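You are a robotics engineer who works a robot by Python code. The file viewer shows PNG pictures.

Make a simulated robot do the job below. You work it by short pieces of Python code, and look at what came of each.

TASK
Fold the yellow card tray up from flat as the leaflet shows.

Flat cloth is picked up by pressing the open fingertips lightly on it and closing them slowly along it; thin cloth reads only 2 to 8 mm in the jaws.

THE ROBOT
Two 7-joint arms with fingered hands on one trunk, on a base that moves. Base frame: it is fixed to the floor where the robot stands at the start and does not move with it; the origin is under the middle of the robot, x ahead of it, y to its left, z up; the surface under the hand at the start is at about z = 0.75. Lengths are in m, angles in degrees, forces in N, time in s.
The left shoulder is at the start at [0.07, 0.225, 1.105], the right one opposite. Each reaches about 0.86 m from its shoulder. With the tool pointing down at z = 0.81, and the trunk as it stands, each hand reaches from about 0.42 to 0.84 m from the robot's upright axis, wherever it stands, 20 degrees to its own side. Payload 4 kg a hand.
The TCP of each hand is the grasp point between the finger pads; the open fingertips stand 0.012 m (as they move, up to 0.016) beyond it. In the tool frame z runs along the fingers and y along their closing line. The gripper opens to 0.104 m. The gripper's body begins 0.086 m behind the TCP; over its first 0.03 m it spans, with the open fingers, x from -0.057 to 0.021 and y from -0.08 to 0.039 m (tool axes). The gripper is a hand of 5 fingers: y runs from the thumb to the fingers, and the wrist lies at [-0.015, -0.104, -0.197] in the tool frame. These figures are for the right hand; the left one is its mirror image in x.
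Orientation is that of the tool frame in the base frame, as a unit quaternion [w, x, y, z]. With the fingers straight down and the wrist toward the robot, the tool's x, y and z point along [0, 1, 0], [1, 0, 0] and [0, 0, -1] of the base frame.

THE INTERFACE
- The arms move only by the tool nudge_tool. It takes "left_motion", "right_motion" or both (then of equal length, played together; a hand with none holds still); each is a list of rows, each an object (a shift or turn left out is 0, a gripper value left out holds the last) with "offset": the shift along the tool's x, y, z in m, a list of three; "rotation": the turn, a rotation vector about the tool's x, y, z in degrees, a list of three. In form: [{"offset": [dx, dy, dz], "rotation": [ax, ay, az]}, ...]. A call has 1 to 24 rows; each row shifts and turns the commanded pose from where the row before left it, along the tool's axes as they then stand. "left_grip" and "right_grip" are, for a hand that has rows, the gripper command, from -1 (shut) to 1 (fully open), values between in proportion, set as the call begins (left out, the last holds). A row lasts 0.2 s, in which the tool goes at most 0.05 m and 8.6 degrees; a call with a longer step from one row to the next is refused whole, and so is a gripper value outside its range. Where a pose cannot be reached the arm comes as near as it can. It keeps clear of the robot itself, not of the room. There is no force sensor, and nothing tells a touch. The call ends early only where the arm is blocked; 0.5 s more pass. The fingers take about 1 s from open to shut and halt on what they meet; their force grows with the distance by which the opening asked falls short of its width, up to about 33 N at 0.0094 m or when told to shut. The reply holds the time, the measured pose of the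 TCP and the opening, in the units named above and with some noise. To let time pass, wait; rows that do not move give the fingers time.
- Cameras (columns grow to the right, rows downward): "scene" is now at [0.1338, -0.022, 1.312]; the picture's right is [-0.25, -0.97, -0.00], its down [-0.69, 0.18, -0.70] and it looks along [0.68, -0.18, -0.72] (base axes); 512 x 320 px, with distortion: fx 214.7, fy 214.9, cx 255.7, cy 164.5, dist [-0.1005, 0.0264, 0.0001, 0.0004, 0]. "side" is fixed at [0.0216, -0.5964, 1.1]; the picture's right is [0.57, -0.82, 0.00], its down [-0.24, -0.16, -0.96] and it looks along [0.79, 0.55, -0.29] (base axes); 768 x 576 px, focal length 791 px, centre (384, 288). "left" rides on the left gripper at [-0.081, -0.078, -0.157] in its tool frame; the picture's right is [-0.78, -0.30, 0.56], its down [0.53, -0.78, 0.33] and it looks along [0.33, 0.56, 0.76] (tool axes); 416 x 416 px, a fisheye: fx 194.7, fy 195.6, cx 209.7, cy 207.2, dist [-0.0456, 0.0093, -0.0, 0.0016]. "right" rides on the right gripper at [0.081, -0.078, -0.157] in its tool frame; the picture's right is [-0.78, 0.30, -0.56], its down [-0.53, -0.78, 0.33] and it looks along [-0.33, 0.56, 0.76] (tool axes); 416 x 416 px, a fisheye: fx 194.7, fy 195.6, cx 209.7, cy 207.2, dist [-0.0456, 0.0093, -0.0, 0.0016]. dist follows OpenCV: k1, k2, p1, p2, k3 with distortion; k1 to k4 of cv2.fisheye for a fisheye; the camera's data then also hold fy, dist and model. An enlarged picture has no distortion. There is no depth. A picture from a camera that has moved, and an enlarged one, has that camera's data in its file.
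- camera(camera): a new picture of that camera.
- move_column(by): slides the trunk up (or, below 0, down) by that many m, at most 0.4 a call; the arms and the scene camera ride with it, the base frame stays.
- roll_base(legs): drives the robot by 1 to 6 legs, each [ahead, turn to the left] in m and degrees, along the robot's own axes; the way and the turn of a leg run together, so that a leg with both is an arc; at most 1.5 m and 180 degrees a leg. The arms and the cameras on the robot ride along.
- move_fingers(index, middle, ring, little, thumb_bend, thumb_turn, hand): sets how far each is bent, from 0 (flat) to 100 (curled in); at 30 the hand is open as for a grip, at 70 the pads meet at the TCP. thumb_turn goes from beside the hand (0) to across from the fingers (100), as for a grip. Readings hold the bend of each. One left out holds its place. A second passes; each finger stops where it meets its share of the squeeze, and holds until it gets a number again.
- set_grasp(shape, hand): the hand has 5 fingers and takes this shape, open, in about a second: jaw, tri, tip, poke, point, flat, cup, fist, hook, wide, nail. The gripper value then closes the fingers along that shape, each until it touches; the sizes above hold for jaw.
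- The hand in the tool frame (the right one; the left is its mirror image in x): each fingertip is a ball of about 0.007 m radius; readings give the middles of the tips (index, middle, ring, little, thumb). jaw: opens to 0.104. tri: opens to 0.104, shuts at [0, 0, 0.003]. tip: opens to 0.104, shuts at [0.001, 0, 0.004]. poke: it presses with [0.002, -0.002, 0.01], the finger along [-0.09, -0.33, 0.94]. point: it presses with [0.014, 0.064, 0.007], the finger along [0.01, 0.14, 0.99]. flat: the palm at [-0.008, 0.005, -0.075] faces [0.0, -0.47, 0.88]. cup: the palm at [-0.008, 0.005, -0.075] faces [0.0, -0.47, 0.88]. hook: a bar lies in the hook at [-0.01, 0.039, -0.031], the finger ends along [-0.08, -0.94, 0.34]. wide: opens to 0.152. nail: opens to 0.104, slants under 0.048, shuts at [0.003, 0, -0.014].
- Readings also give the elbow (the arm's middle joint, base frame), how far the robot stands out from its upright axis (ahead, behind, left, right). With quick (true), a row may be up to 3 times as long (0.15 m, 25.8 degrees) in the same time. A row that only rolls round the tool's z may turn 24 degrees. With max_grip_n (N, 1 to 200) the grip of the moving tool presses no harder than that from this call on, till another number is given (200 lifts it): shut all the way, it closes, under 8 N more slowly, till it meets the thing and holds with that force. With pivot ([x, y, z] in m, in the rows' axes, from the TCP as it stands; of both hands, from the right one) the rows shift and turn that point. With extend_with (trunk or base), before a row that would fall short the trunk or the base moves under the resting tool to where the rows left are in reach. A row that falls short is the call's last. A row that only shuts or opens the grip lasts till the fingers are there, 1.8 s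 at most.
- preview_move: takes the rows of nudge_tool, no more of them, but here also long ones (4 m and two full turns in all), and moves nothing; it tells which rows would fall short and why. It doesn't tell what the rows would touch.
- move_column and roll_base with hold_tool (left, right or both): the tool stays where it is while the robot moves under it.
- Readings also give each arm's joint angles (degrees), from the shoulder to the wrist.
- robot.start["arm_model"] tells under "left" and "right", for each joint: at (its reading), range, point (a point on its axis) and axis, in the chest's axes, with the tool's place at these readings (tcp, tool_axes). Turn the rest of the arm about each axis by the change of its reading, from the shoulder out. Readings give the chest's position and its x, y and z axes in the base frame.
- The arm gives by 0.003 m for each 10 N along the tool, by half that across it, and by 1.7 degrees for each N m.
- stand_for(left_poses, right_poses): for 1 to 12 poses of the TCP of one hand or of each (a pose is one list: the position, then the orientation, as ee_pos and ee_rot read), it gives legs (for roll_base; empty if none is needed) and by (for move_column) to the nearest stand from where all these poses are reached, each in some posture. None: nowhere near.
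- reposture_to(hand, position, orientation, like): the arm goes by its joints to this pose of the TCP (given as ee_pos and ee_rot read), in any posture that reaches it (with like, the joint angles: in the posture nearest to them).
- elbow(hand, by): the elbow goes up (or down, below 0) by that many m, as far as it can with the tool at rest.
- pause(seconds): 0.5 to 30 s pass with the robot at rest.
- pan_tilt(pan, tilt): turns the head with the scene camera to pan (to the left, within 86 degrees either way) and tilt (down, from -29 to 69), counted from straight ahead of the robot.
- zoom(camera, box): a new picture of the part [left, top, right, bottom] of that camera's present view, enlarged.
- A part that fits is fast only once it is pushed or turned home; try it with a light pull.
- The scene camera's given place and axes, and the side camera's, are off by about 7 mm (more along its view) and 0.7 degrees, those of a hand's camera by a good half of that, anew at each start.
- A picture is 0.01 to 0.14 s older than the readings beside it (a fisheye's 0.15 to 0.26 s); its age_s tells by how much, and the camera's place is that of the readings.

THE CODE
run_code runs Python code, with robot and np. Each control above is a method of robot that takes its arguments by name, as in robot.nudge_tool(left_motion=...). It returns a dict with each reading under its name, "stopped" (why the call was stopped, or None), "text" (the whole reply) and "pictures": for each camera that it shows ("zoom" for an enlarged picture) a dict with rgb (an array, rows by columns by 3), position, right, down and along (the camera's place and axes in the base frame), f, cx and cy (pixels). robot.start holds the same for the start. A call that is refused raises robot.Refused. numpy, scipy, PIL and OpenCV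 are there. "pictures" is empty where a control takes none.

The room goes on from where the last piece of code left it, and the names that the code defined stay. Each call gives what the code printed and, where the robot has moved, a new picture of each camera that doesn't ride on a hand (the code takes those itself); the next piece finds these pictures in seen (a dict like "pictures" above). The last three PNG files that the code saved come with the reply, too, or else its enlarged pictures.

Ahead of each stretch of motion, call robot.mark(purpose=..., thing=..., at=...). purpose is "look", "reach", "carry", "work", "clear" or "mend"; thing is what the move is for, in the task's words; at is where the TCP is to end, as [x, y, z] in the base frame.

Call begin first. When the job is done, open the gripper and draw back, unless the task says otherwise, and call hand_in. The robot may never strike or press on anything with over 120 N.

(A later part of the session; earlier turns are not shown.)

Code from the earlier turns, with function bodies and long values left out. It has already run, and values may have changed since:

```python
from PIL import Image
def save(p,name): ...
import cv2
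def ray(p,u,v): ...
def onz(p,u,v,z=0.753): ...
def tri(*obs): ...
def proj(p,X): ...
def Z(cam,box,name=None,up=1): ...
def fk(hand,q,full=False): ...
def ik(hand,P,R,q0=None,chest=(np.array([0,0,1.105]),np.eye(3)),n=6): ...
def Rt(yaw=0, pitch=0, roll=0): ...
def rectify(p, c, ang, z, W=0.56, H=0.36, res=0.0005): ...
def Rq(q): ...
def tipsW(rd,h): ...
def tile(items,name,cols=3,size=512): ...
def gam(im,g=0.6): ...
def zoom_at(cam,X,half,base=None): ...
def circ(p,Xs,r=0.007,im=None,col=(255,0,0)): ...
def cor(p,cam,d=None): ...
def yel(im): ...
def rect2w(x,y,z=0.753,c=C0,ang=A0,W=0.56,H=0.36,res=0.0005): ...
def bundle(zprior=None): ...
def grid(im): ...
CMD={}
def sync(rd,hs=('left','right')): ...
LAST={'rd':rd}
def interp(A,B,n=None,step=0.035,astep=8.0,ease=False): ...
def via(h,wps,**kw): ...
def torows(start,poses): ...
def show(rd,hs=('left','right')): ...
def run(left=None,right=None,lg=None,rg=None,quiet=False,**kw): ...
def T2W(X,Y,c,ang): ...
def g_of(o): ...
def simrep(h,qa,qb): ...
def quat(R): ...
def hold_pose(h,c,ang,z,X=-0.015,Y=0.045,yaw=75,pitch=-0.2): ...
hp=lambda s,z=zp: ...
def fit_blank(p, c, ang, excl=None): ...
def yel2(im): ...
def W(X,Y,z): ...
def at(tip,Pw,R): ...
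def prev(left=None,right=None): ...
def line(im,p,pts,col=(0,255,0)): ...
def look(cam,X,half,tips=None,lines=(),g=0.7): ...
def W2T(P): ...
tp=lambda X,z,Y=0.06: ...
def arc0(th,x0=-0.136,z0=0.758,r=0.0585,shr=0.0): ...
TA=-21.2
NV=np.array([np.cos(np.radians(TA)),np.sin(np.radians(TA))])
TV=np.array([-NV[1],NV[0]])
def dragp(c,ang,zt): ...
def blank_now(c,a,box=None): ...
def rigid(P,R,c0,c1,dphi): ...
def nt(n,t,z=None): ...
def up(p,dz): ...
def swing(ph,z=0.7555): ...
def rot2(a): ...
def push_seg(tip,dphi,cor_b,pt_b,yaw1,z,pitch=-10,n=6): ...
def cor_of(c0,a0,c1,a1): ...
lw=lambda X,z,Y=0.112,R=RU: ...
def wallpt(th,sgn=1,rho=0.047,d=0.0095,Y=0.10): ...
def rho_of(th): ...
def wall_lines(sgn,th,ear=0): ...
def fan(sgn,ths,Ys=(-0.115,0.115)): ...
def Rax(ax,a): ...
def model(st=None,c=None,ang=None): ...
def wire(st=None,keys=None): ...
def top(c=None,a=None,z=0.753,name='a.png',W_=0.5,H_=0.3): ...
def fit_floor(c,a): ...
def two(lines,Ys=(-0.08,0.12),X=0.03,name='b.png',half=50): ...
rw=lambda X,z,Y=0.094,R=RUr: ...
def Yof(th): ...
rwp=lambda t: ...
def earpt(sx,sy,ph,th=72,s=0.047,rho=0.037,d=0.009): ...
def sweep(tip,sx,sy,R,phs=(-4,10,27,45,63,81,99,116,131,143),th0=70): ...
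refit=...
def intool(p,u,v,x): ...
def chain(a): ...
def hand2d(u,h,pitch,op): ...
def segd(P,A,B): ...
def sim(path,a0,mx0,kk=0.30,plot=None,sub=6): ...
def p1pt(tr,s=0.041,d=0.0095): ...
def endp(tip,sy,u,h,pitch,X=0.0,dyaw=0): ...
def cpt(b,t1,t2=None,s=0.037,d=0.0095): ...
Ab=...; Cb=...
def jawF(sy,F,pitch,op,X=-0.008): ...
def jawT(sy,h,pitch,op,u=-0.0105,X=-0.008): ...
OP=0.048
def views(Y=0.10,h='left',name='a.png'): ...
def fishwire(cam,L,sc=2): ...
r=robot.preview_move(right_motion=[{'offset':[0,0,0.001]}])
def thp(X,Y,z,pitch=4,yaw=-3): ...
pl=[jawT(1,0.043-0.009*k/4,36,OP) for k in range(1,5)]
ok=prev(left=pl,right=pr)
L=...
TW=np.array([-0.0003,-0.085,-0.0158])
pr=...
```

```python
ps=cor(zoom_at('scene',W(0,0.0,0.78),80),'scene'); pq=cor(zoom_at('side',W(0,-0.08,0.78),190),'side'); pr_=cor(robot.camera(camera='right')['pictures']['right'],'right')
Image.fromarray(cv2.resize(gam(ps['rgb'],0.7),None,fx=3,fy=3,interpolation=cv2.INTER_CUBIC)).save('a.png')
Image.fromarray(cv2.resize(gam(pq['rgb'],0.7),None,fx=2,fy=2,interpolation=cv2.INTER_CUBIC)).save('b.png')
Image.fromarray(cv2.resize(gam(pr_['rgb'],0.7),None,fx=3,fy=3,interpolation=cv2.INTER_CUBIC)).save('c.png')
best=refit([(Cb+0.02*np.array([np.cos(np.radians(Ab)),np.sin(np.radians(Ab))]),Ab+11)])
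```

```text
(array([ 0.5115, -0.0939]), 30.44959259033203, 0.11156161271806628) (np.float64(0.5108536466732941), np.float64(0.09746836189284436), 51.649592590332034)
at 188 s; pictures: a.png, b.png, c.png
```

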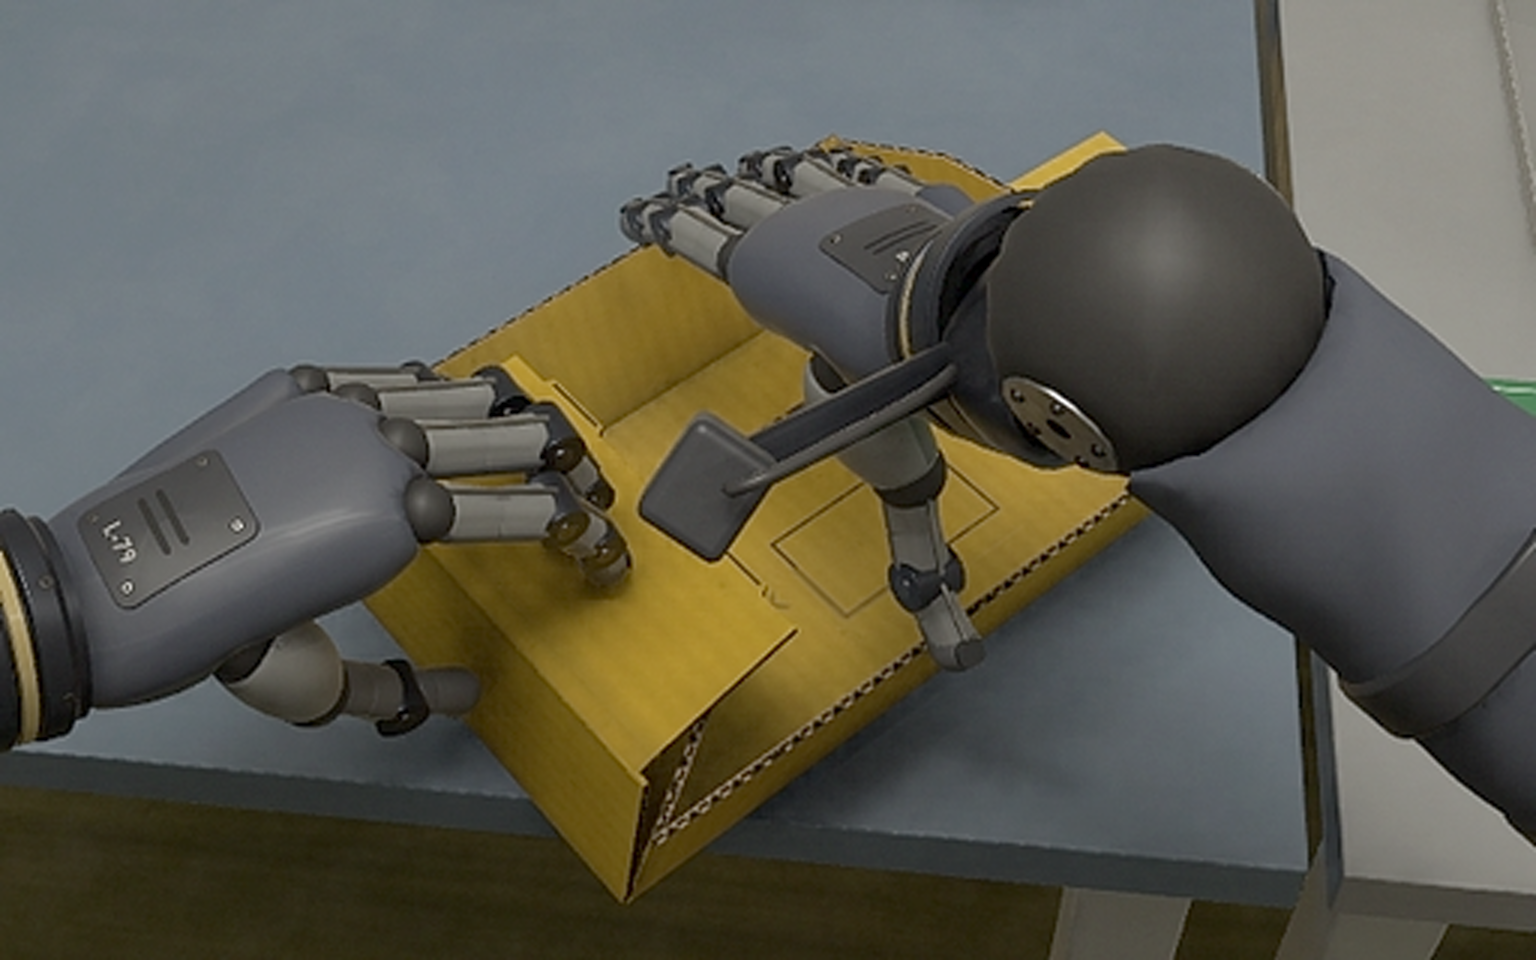

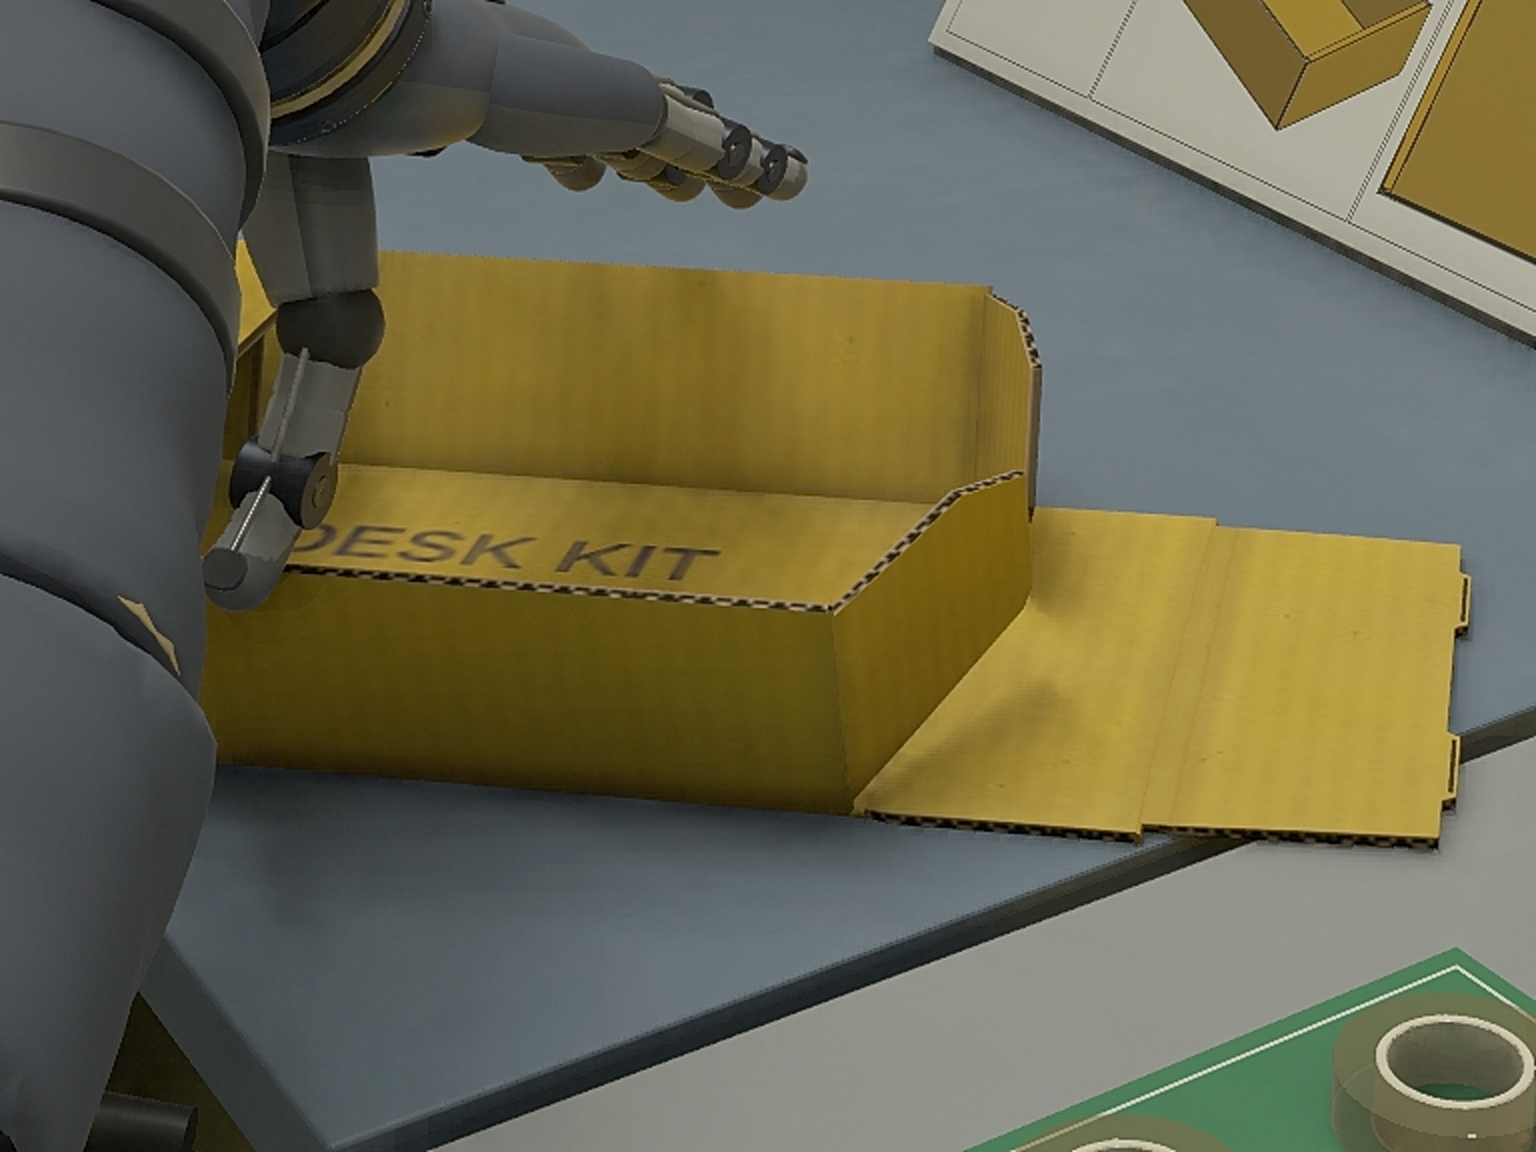

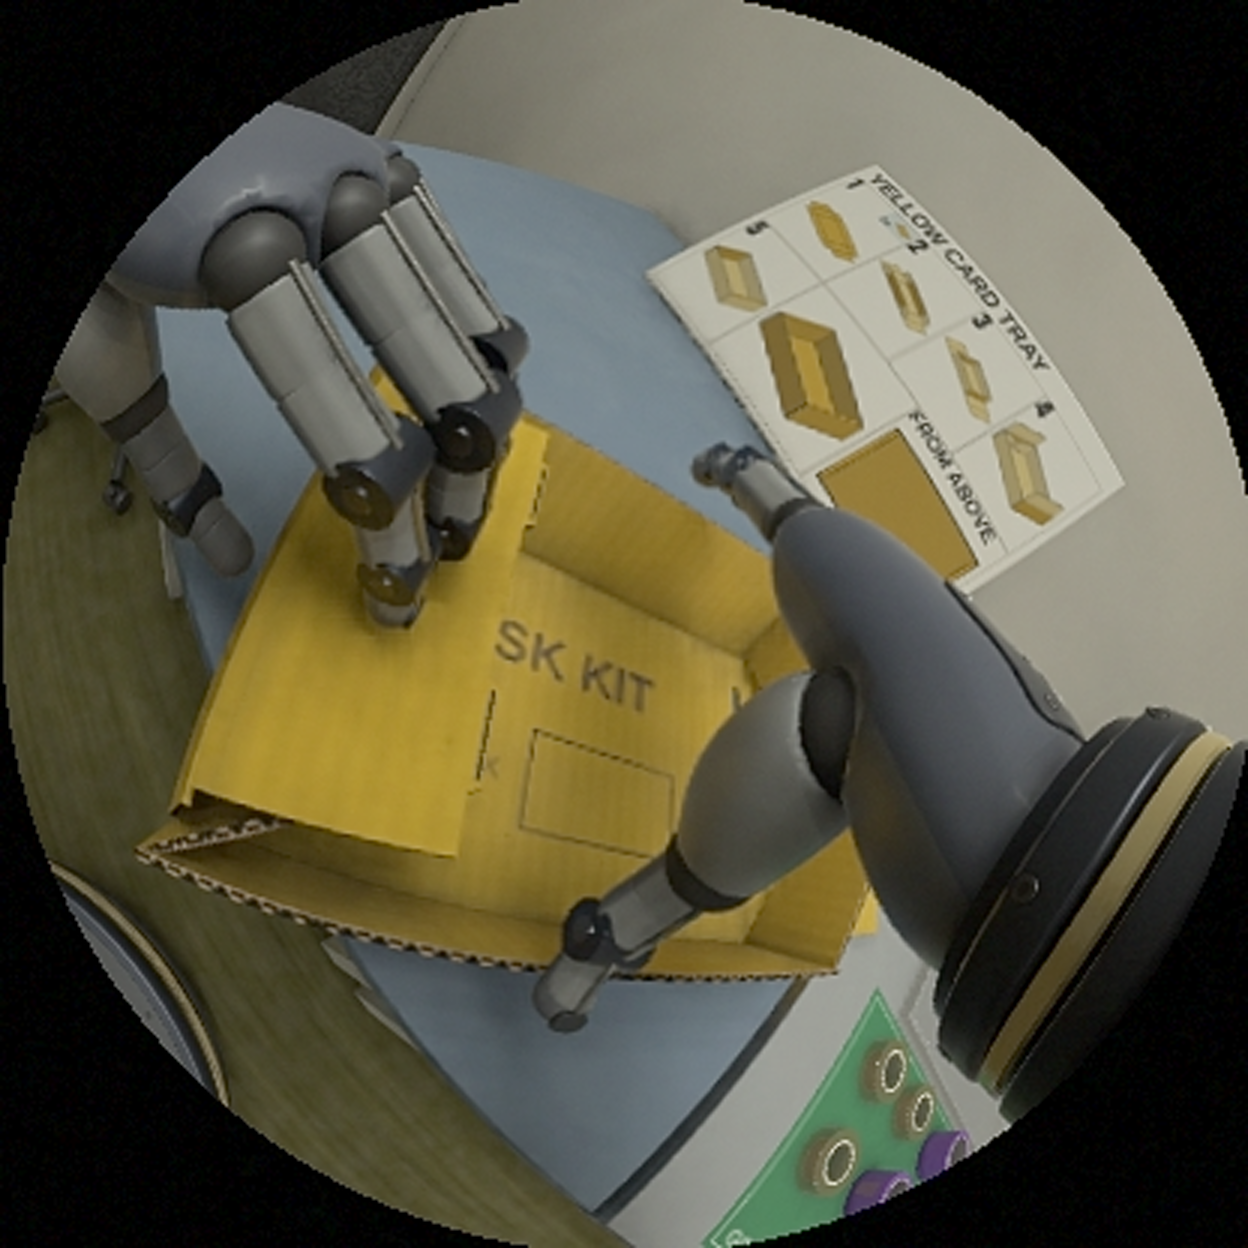

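```python
from scipy.optimize import least_squares
def Wc(c,a,X,Y,z): return np.r_[T2W(X,Y,c,a),z]
def fitpts(obs,x0):
    def pt(x,k):
        c,a=x[:2],x[2]
        if k[0]=='w':
            th=np.radians(x[3] if k[1]>0 else x[4]); return Wc(c,a,k[1]*(0.0765+0.0585*np.cos(th)),k[2]*0.115,0.7515+0.0585*np.sin(th))
        return Wc(c,a,*k[1:])
    def res(x): return np.concatenate([(proj(p,pt(x,k))[0]-(np.array(uv)+0.5)/s+0.5)*np.linalg.norm(pt(x,k)-p['position'])/p['f']*1000 for p,s,uv,k in obs]+[0.01*(x[3:]-np.array(x0[3:]))])
    r=least_squares(res,x0,x_scale=[.01,.01,5,5,5]); print(r.x.round(4),'res mm',r.fun[:-2].round(1)); return r.x
obs=[(pq,2,(990,288),('w',1,-1)),(pq,2,(835,610),('w',-1,-1)),(pq,2,(855,812),('p',-.078,-.116,.750)),(pq,2,(1140,832),('p',-.0775,-.178,.753)),(pq,2,(1215,518),('p',.0775,-.178,.753)),
     (pq,2,(1440,837),('p',-.071,-.2405,.753)),(pq,2,(1460,546),('p',.071,-.2405,.753)),
     (ps,3,(655,843),('w',-1,1)),(ps,3,(626,902),('p',-.078,.119,.750)),(ps,3,(830,138),('w',1,-1)),(ps,3,(1103,131),('p',.071,-.2405,.753)),
     (pr_,3,(137,853),('w',-1,1)),(pr_,3,(836,973),('w',-1,-1)),(pr_,3,(745,940),('p',-.075,-.115,.753)),(pr_,3,(742,660),('p',.075,-.115,.753)),(pr_,3,(378,368),('w',1,1))]
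x=fitpts(obs,[0.515,-0.094,28,71,68])
Cb0,Ab0=Cb.copy(),Ab
Cb,Ab=x[:2].copy(),float(x[2]); print(Cb@NV,Cb@TV,Ab-TA)
print(W2T(tipsW(LAST['rd'],'right')).round(4)); print(W2T(tipsW(LAST['rd'],'left')).round(4))
```

```text
[ 0.5223 -0.0891 25.5179 77.5383 72.7915] res mm [-2.5 -0.2 -0.9 -0.8 -0.1  1.2  0.7 -0.9 -0.1  0.6  0.6 -0.1 -0.1  0.5
  0.4 -0.2 -0.2  2.   4.6  1.7 -1.7  0.8  1.8  2.1  2.2 -0.9 -0.8 -0.7
 -1.3  0.4  3.5 -8. ]
0.5191253256367286 0.10583647996084068 46.71792038324309
[[ 0.0742 -0.0136  0.8402]
 [ 0.0799 -0.0381  0.836 ]
 [ 0.067  -0.0578  0.8404]
 [ 0.0422 -0.0734  0.8516]
 [-0.1021  0.0085  0.8092]]
[[-0.0218  0.0743  0.8256]
 [-0.0053  0.0764  0.8253]
 [ 0.0105  0.0718  0.8299]
 [ 0.0258  0.0743  0.8408]
 [-0.0079  0.125   0.7888]]
at 188 s; pictures: none, as the robot has not moved
```

```python
x=fitpts(obs[:-1],[0.515,-0.094,28,71,68])
x2=fitpts(obs[:7],[0.515,-0.094,28,71,68])
x3=fitpts(obs[7:11],[0.515,-0.094,28,71,68])
Cb,Ab=x[:2].copy(),float(x[2])
st={'wl':x[3],'wr':x[4],'on':97,'r1n':38,'r2n':38}
L=wire(st,['wl','wr','on','r2n','floor'])
a=cv2.resize(look('scene',W(0,0.02,0.78),75,None,L),None,fx=1.5,fy=1.5)
b=look('right',W(0.09,0.04,0.80),60,None,L)
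c=fishwire('left',L,1.5)
tile([a,cv2.resize(b,(624,624)),c,look('side',W(0.0,-0.03,0.80),150,tipsW(LAST['rd'],'right'),L)],'a.png',2)
```

```text
[ 0.5232 -0.0889 25.1447 69.9052 71.7898] res mm [-0.4 -0.8 -1.4 -0.2 -0.3  1.1  0.4 -0.8  0.7  0.7  0.3  0.2  0.6  0.8
 -0.3 -0.3 -1.5  1.   0.2 -0.9 -0.7  0.8  1.7  1.2  1.8 -0.1 -1.  -0.9
 -0.8  0.5]
[ 0.5227 -0.0888 25.4931 60.5086 71.7758] res mm [ 0.2 -0.2 -1.1 -0.3 -0.   1.   0.6 -1.1 -0.1  0.4  0.5 -0.3 -0.2  0.4]
[ 0.5232 -0.0896 25.2051 69.3802 71.7233] res mm [ 0.6 -0.4 -0.6  0.8  0.4 -1.2 -0.3  0.6]
at 188 s; pictures: a.png
```

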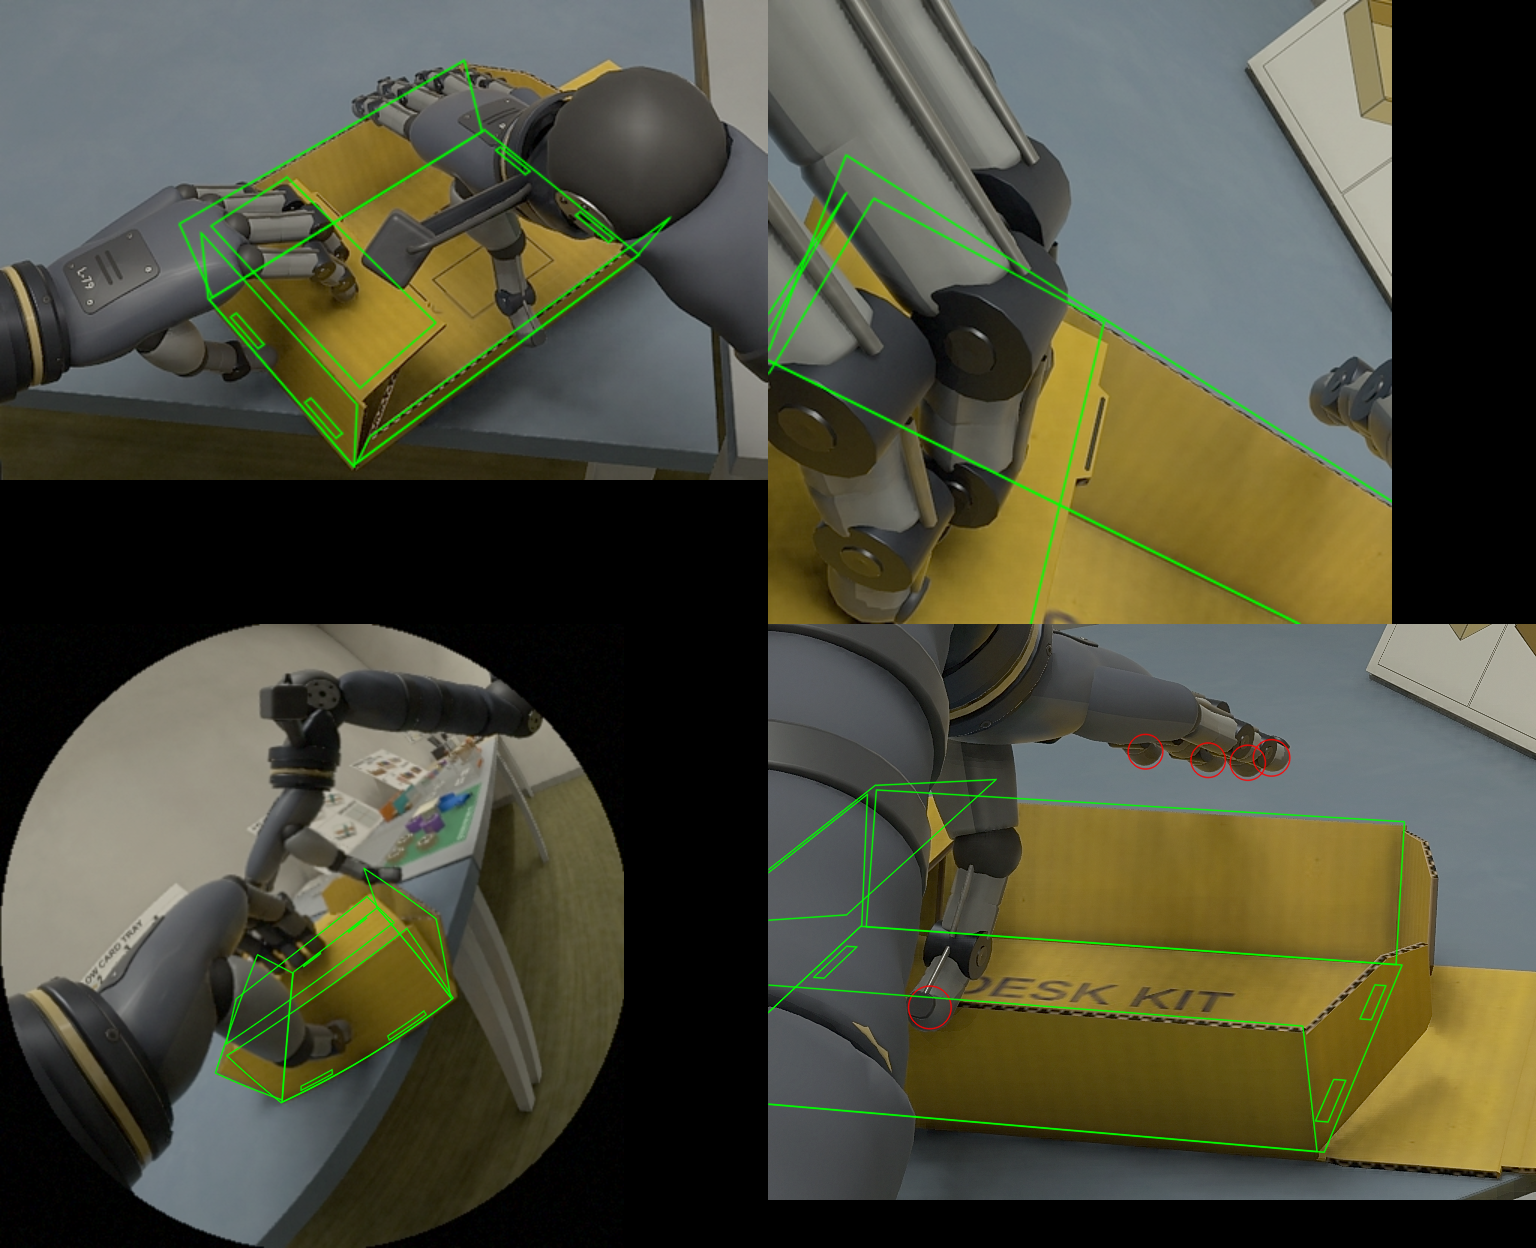

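```python
TW=np.array([-0.0008,-0.0845,-0.016])
pr=[thp(-0.112,0.016,0.803,8,-13),thp(-0.115,0.036,0.801,8,-15),thp(-0.112,0.052,0.800,8,-16),
    thp(-0.104,0.053,0.802,8,-16),thp(-0.096,0.053,0.8045,8,-16),thp(-0.089,0.053,0.806,8,-16),thp(-0.083,0.053,0.806,8,-16)]
if prev(right=pr):
    robot.mark(purpose='mend',thing='long walls of the yellow card tray',at=[float(x) for x in pr[-1][0]])
    rd=run(right=pr); print(W2T(tipsW(rd,'right')).round(4)); show(rd,['left'])
    L=wire({'wl':69,'wr':90,'on':97,'r1n':40,'r2n':40},['wl','wr','on','floor'])
    a=cv2.resize(look('scene',W(0,0.02,0.78),75,None,L),None,fx=1.5,fy=1.5)
    tile([fishwire('right',L,1.8),a,fishwire('left',L,1.5),look('side',W(0.0,-0.03,0.80),150,tipsW(LAST['rd'],'right'),L)],'a.png',2)
```

```text
every row is in reach
right pos [ 0.51   -0.062   0.8046] err mm [-0.3 -0.3  2.7] rot err [-0.1  0.5  0.5] open 0.1656 bend [1.0, 0.0, 1.0, 0.0, 0.0, 100.0]
   q [42.1, 5.8, -55.4, 98.5, 16.6, -77.6, 32.4] tips [[0.0118, 0.0959, -0.0245], [-0.011, 0.1057, -0.0189], [-0.0329, 0.0976, -0.0243], [-0.0532, 0.078, -0.0381], [-0.0013, -0.0838, -0.0169]]
t 190.0 stopped None
[[ 0.0911  0.0167  0.8414]
 [ 0.0951 -0.0081  0.8371]
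 [ 0.0808 -0.0268  0.8414]
 [ 0.0549 -0.0407  0.8525]
 [-0.0831  0.0516  0.8104]]
left pos [ 0.4681 -0.0035  0.8081] err mm [ 0.4 -1.7  2. ] rot err [-0.4 -0.3  0.1] open 0.0484 bend [52.0, 50.0, 51.0, 51.0, 51.0, 100.0]
   q [2.2, 46.3, -19.5, 118.4, 81.3, -31.2, -38.2] tips [[-0.0053, 0.0315, 0.0042], [0.0105, 0.0325, 0.0044], [0.027, 0.0319, -0.0005], [0.0419, 0.0345, -0.012], [0.0004, -0.0324, 0.0026]]
t 190.0 stopped None
at 190 s; pictures: scene, side, a.png
```

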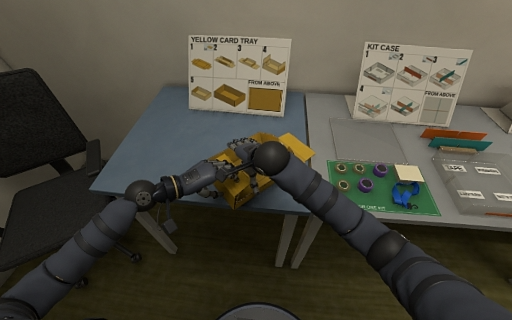

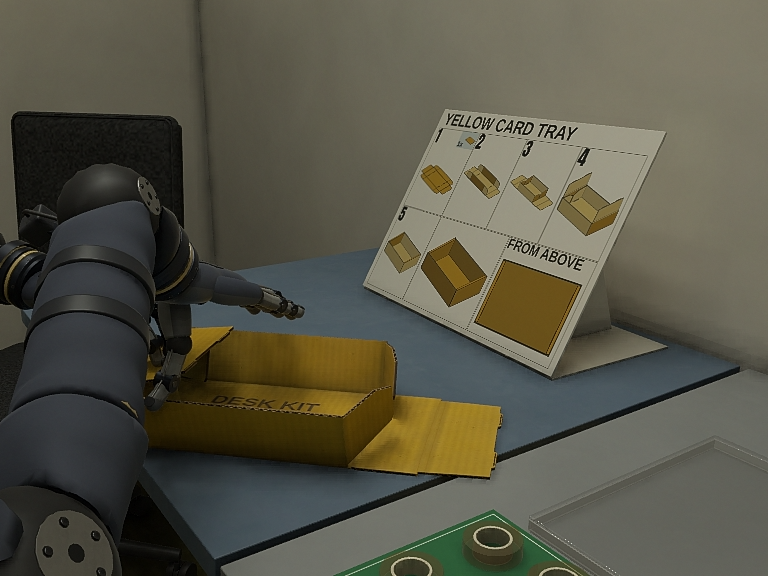

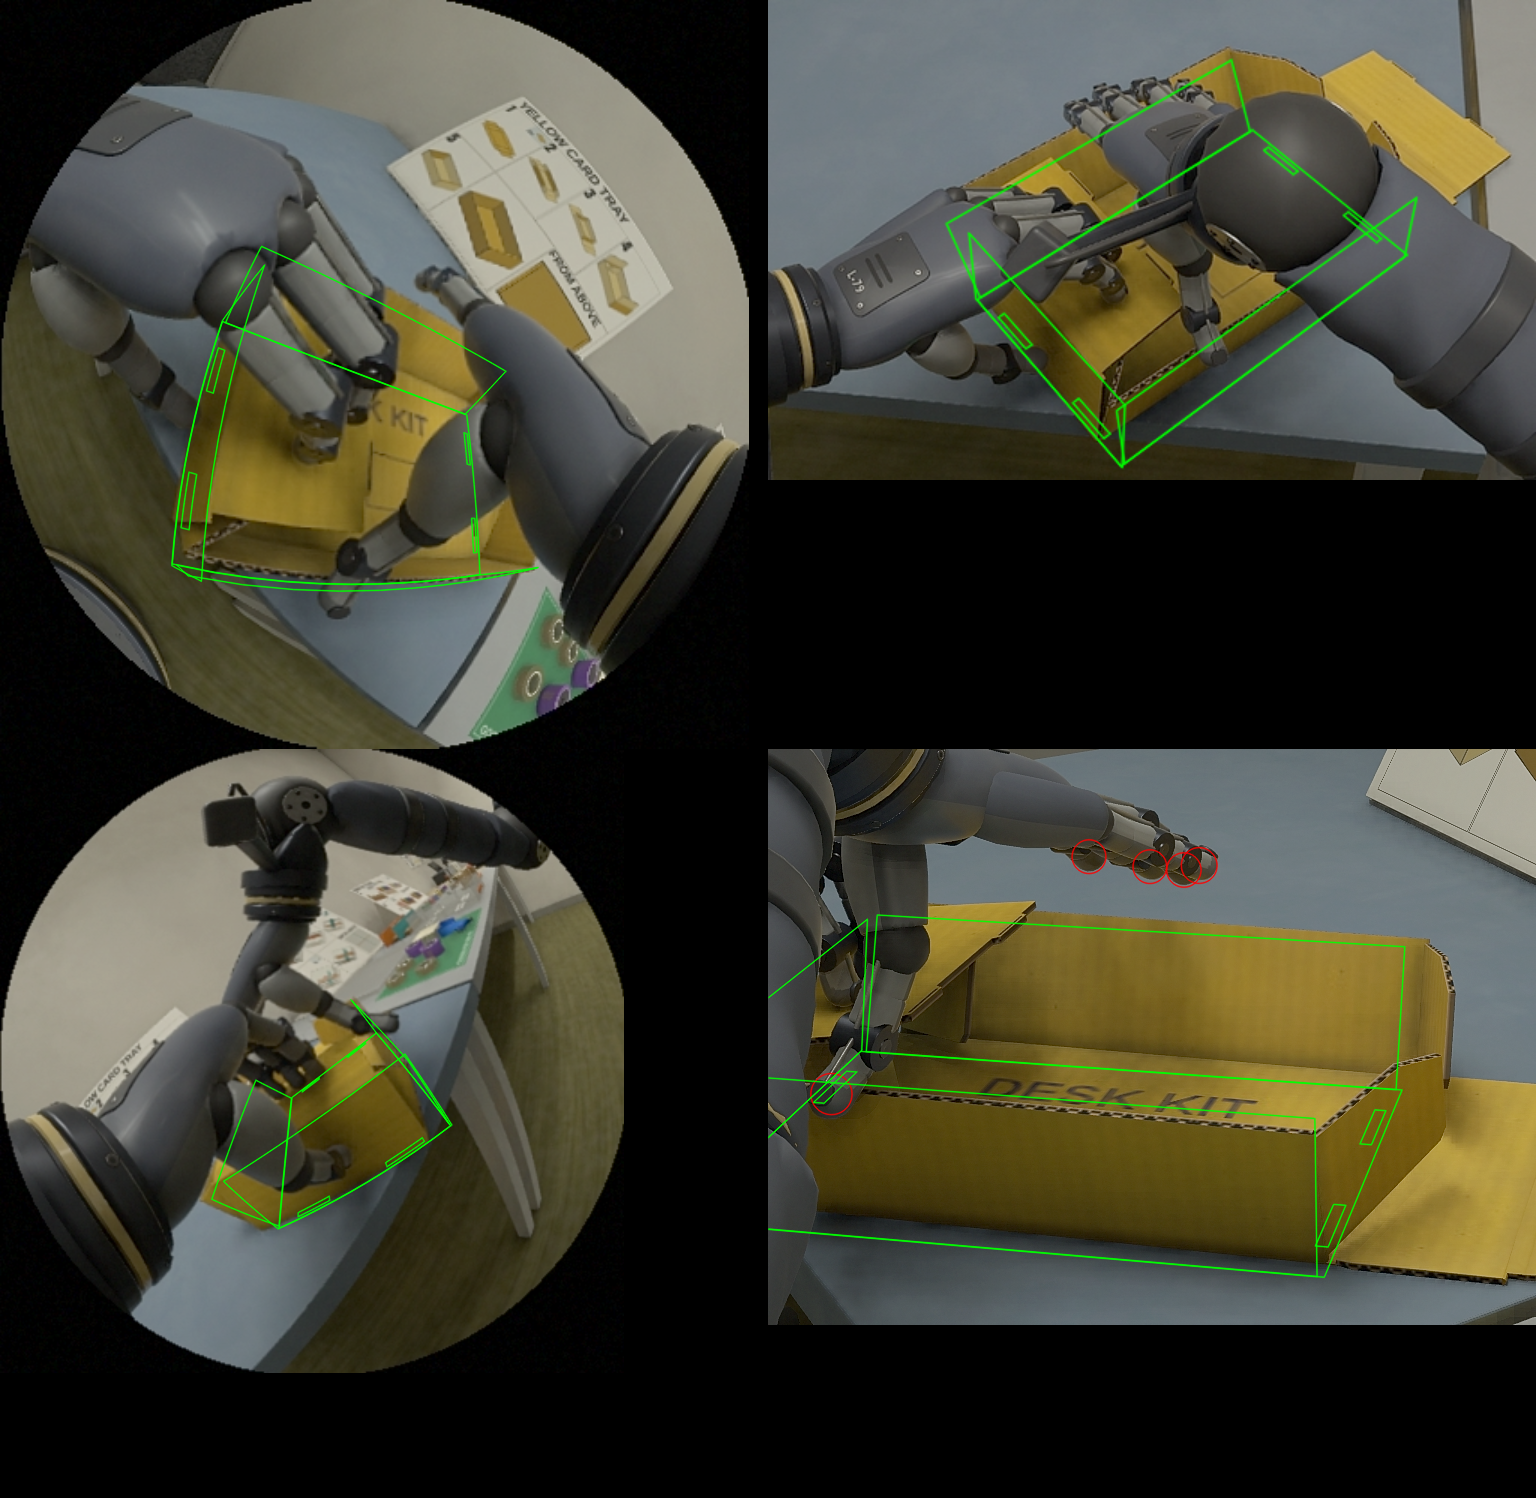

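```python
def shots(Y=0.0,Ys=-0.08,cams=('right',)):
    global ps,pq,pr_,pl_
    ps=cor(zoom_at('scene',W(0,Y,0.78),80),'scene'); pq=cor(zoom_at('side',W(0,Ys,0.78),190),'side')
    Image.fromarray(cv2.resize(gam(ps['rgb'],0.7),None,fx=3,fy=3,interpolation=cv2.INTER_CUBIC)).save('a.png')
    Image.fromarray(cv2.resize(gam(pq['rgb'],0.7),None,fx=2,fy=2,interpolation=cv2.INTER_CUBIC)).save('b.png')
    for c in cams:
        pr_=cor(robot.camera(camera=c)['pictures'][c],c)
        Image.fromarray(cv2.resize(gam(pr_['rgb'],0.7),None,fx=3,fy=3,interpolation=cv2.INTER_CUBIC)).save('c.png')
shots()
```

```text
at 190 s; pictures: a.png, b.png, c.png
```

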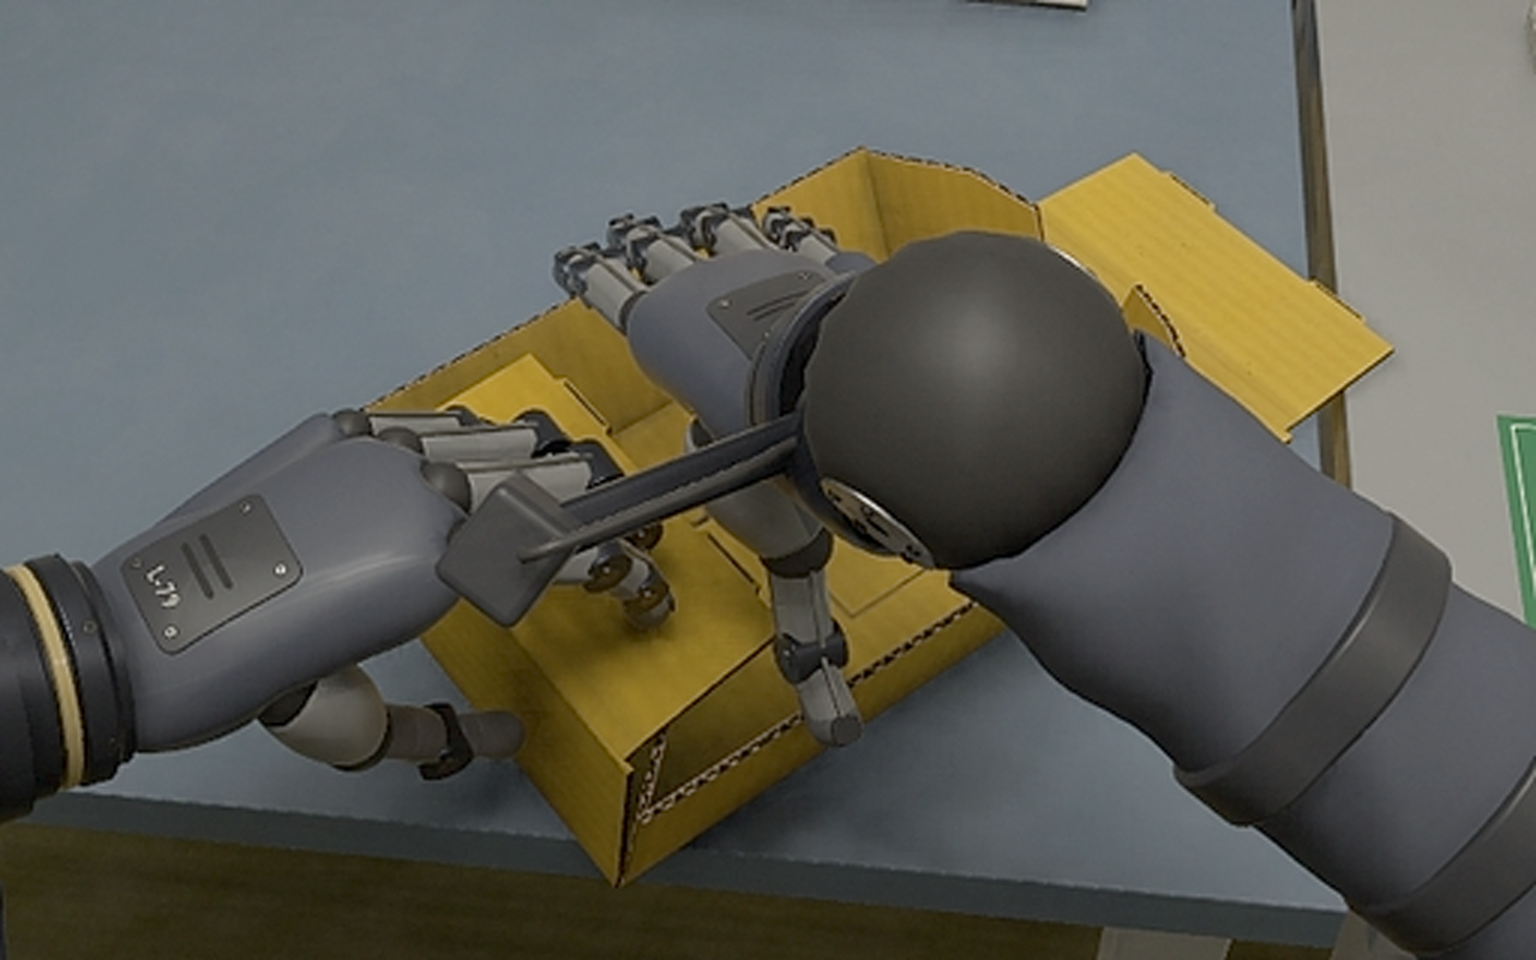

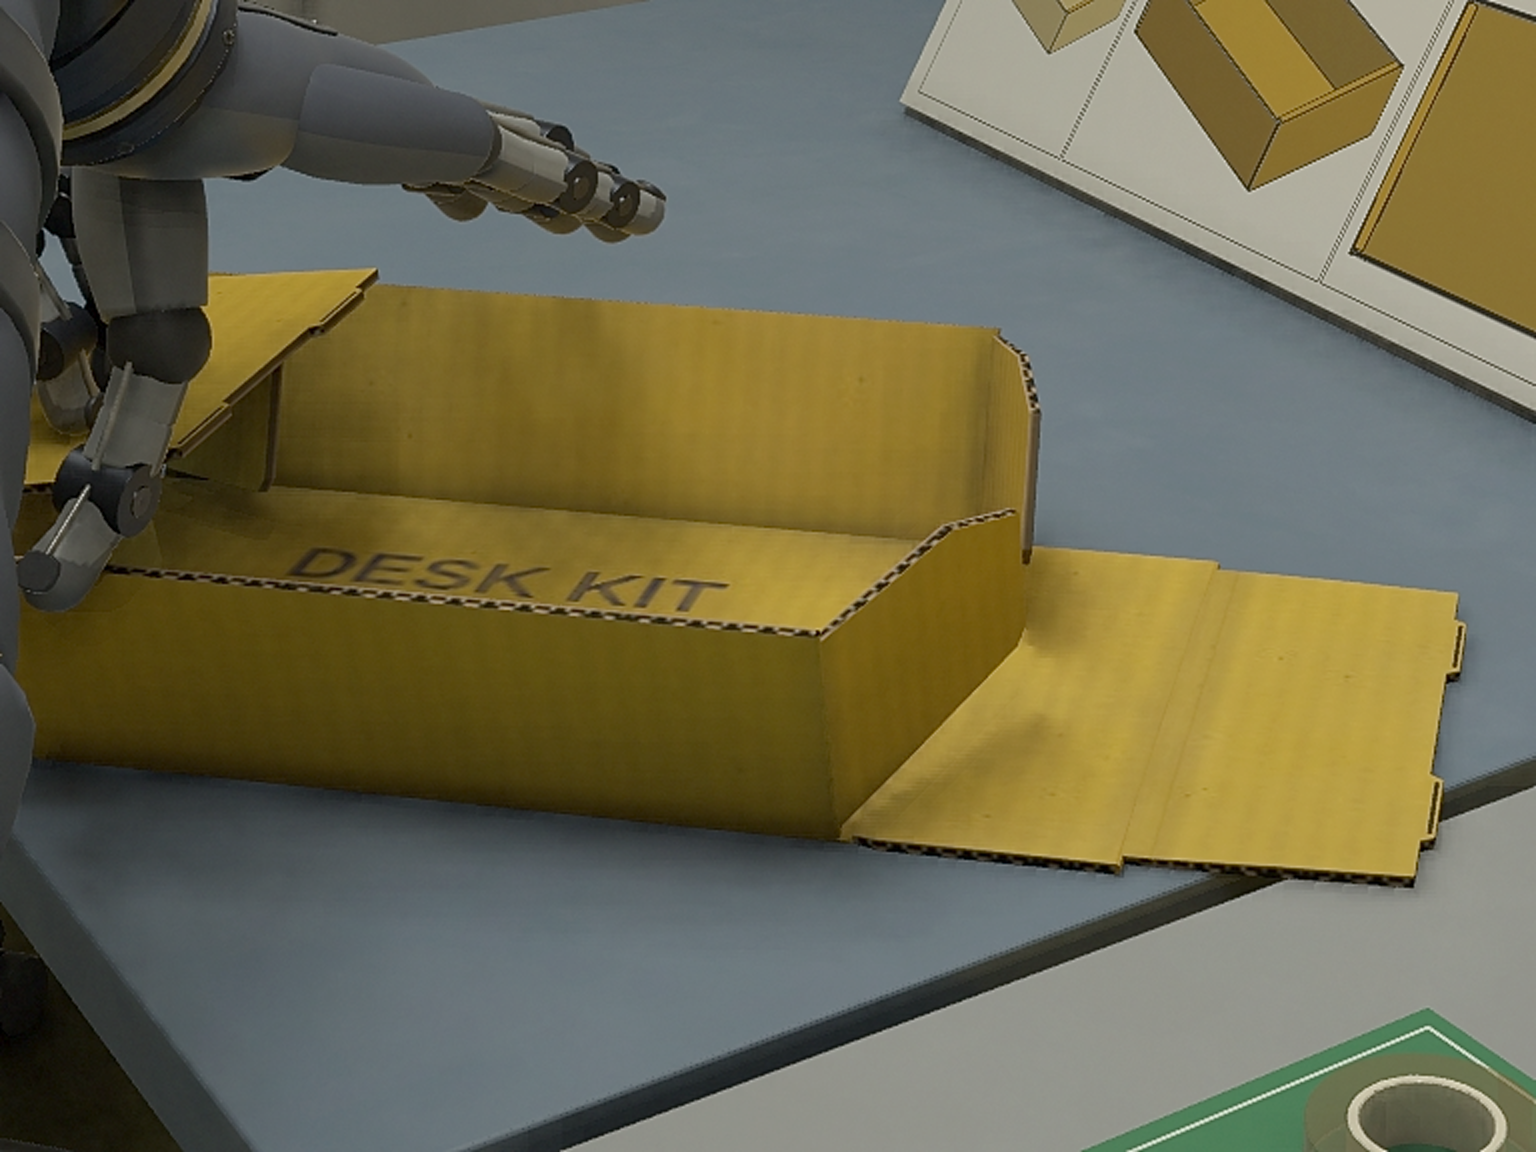

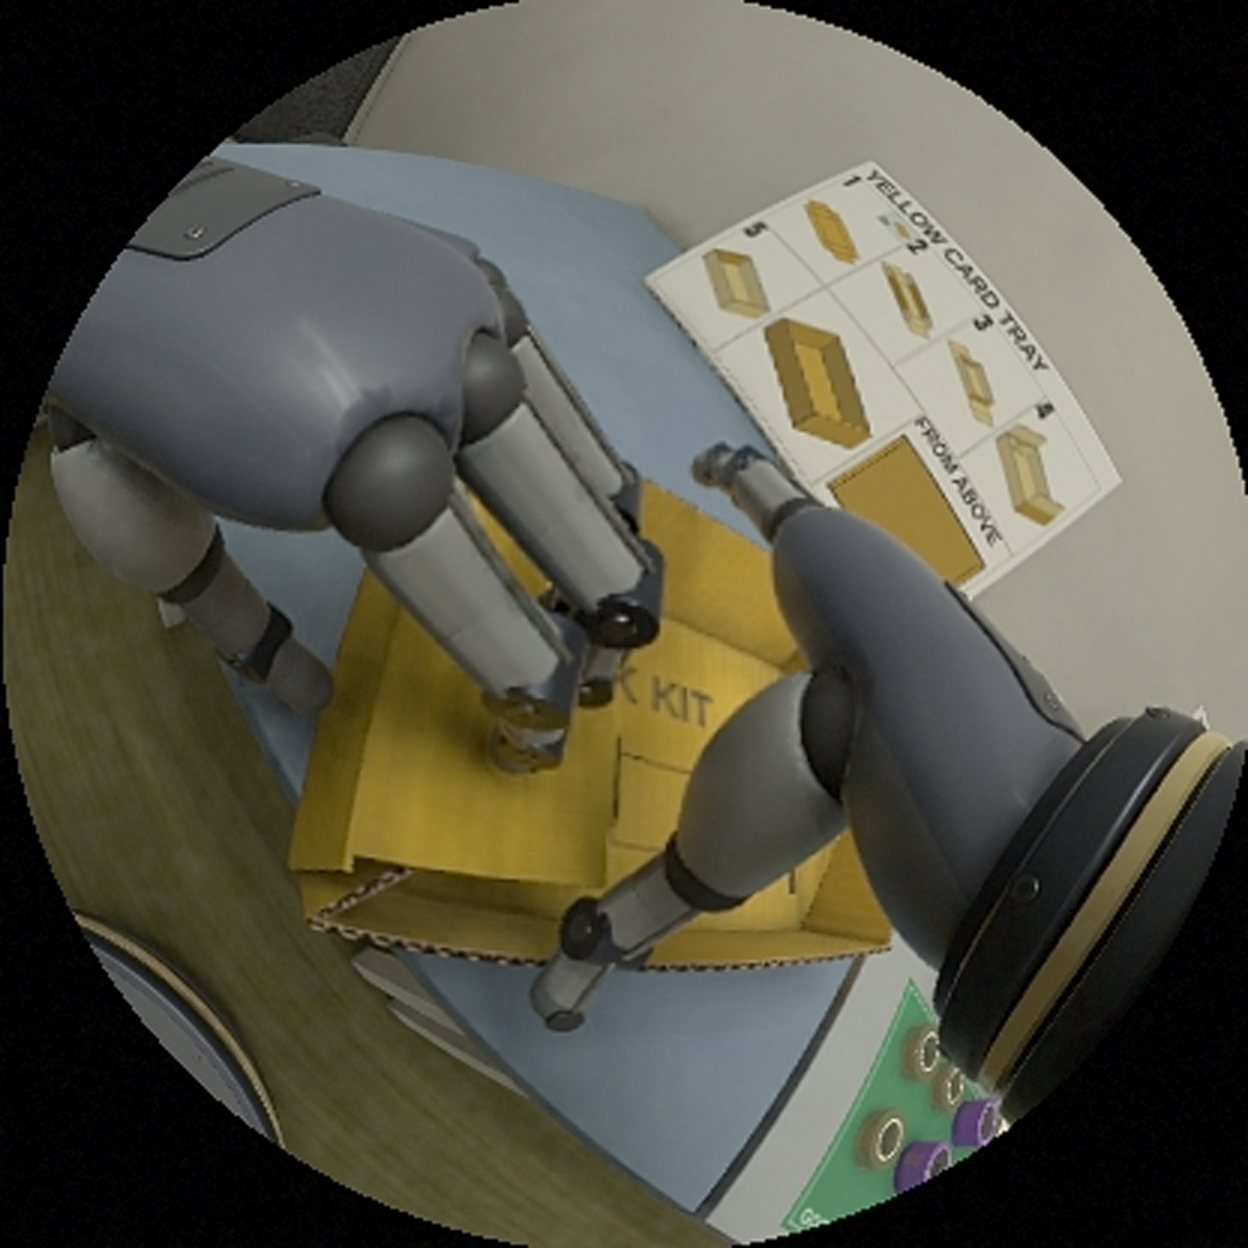

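```python
obs=[(pq,2,(1000,329),('w',1,-1)),(pq,2,(822,634),('w',-1,-1)),(pq,2,(838,838),('p',-.078,-.116,.750)),(pq,2,(1122,866),('p',-.0775,-.178,.753)),(pq,2,(1219,562),('p',.0775,-.178,.753)),
     (pq,2,(1416,876),('p',-.071,-.2405,.753)),(pq,2,(1457,593),('p',.071,-.2405,.753)),
     (ps,3,(643,819),('w',-1,1)),(ps,3,(618,885),('p',-.078,.119,.750)),(ps,3,(862,150),('w',1,-1)),(ps,3,(1135,154),('p',.071,-.2405,.753)),(ps,3,(1392,349),('p',-.071,-.2405,.753)),
     (pr_,3,(308,924),('w',-1,1)),(pr_,3,(889,949),('w',-1,-1)),(pr_,3,(803,928),('p',-.075,-.115,.753))]
x=fitpts(obs,[0.54,-0.08,24,69,75])
Cb,Ab=x[:2].copy(),float(x[2]); print(Cb@NV,Cb@TV,Ab-TA)
print(W2T(tipsW(LAST['rd'],'right')).round(4)); print(W2T(tipsW(LAST['rd'],'left')).round(4))
# ear tip of the +X side and the roll corner
for z in (0.765,0.770,0.775): print(z,W2T(onz(pq,268/2,489/2,z)).round(4))
for z in (0.808,0.811): print('roll',W2T(onz(pr_,352/3,868/3,z)).round(4),W2T(onz(ps,627/3,768/3,z)).round(4))
```

```text
[ 0.5423 -0.0841 22.8919 71.5454 73.601 ] res mm [-1.  -0.3 -1.  -0.5  1.   1.2  0.3 -1.4  0.2  0.4  0.6 -0.2  0.9  0.6
 -1.2 -0.1 -0.6  1.3  0.1 -1.  -0.1 -0.3  0.9 -1.   1.5  0.6  0.1  0.5
 -3.7 -0.1]
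0.5360219320353802 0.11768102207610287 44.091881527029166
[[ 0.071   0.0233  0.8414]
 [ 0.0759 -0.0013  0.8371]
 [ 0.0624 -0.0206  0.8414]
 [ 0.037  -0.0355  0.8525]
 [-0.1045  0.0513  0.8104]]
[[-0.0453  0.076   0.8234]
 [-0.0297  0.0734  0.8239]
 [-0.0129  0.075   0.8275]
 [ 0.0024  0.0782  0.8384]
 [-0.0339  0.1275  0.7868]]
0.765 [[0.0459 0.0715 0.765 ]]
0.77 [[0.035  0.0664 0.77  ]]
0.775 [[0.0242 0.0613 0.775 ]]
roll [[-0.0773  0.1079  0.808 ]] [[-0.0777  0.1083  0.808 ]]
roll [[-0.0776  0.1084  0.811 ]] [[-0.0794  0.1092  0.811 ]]
at 190 s; pictures: none, as the robot has not moved
```

```python
pl=[jawF(1,cpt(97,31,s=.036),36,OP,X=-0.028),jawF(1,cpt(86,25,s=.036),38,OP,X=-0.020),jawF(1,cpt(70,21,s=.036),40,OP,X=-0.013),
    jawF(1,cpt(54,19,s=.036,d=.014),40,OP,X=-0.008),jawF(1,(-0.072,0.088),40,OP)]
c0=CMD['right']
pr=[c0]*5+[thp(-0.108,0.046,0.815,8,-11),thp(-0.106,0.022,0.820,7,-4),thp(-0.104,0.0,0.820,5,2)]
if prev(left=pl,right=pr):
    robot.mark(purpose='mend',thing='end wall and long walls of the yellow card tray',at=[float(x) for x in pr[-1][0]])
    rd=run(left=pl,right=pr); print(W2T(tipsW(rd,'right')).round(4))
    shots()
```

```text
every row is in reach
left pos [0.4525 0.1101 0.822 ] err mm [ 1.5 -1.5 -0.6] rot err [ 0.3  0.3 -0.1] open 0.0474 bend [52.0, 51.0, 51.0, 51.0, 51.0, 100.0]
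   q [-29.0, 51.6, 9.7, 124.1, 109.9, -28.8, -63.6] tips [[-0.0053, 0.0315, 0.0042], [0.0114, 0.0313, 0.0039], [0.027, 0.0319, -0.0005], [0.0419, 0.0345, -0.012], [0.0004, -0.0324, 0.0026]]
right pos [ 0.5228 -0.0867  0.8129] err mm [-1.   1.1  1.5] rot err [-0.3 -0.  -0.2] open 0.1649 bend [1.0, 0.0, 1.0, 0.0, 0.0, 100.0]
   q [47.5, 10.2, -53.0, 93.4, 35.7, -72.0, 13.5] tips [[0.0118, 0.0959, -0.0245], [-0.011, 0.1057, -0.0189], [-0.0329, 0.0976, -0.0243], [-0.0532, 0.078, -0.0381], [0.0, -0.0839, -0.0158]]
t 192.9 stopped None
[[ 0.0741  0.0201  0.8455]
 [ 0.085  -0.0024  0.8409]
 [ 0.0772 -0.0246  0.8456]
 [ 0.0571 -0.0455  0.8578]
 [-0.1039  0.0026  0.8214]]
at 193 s; pictures: scene, side, a.png, b.png, c.png
```

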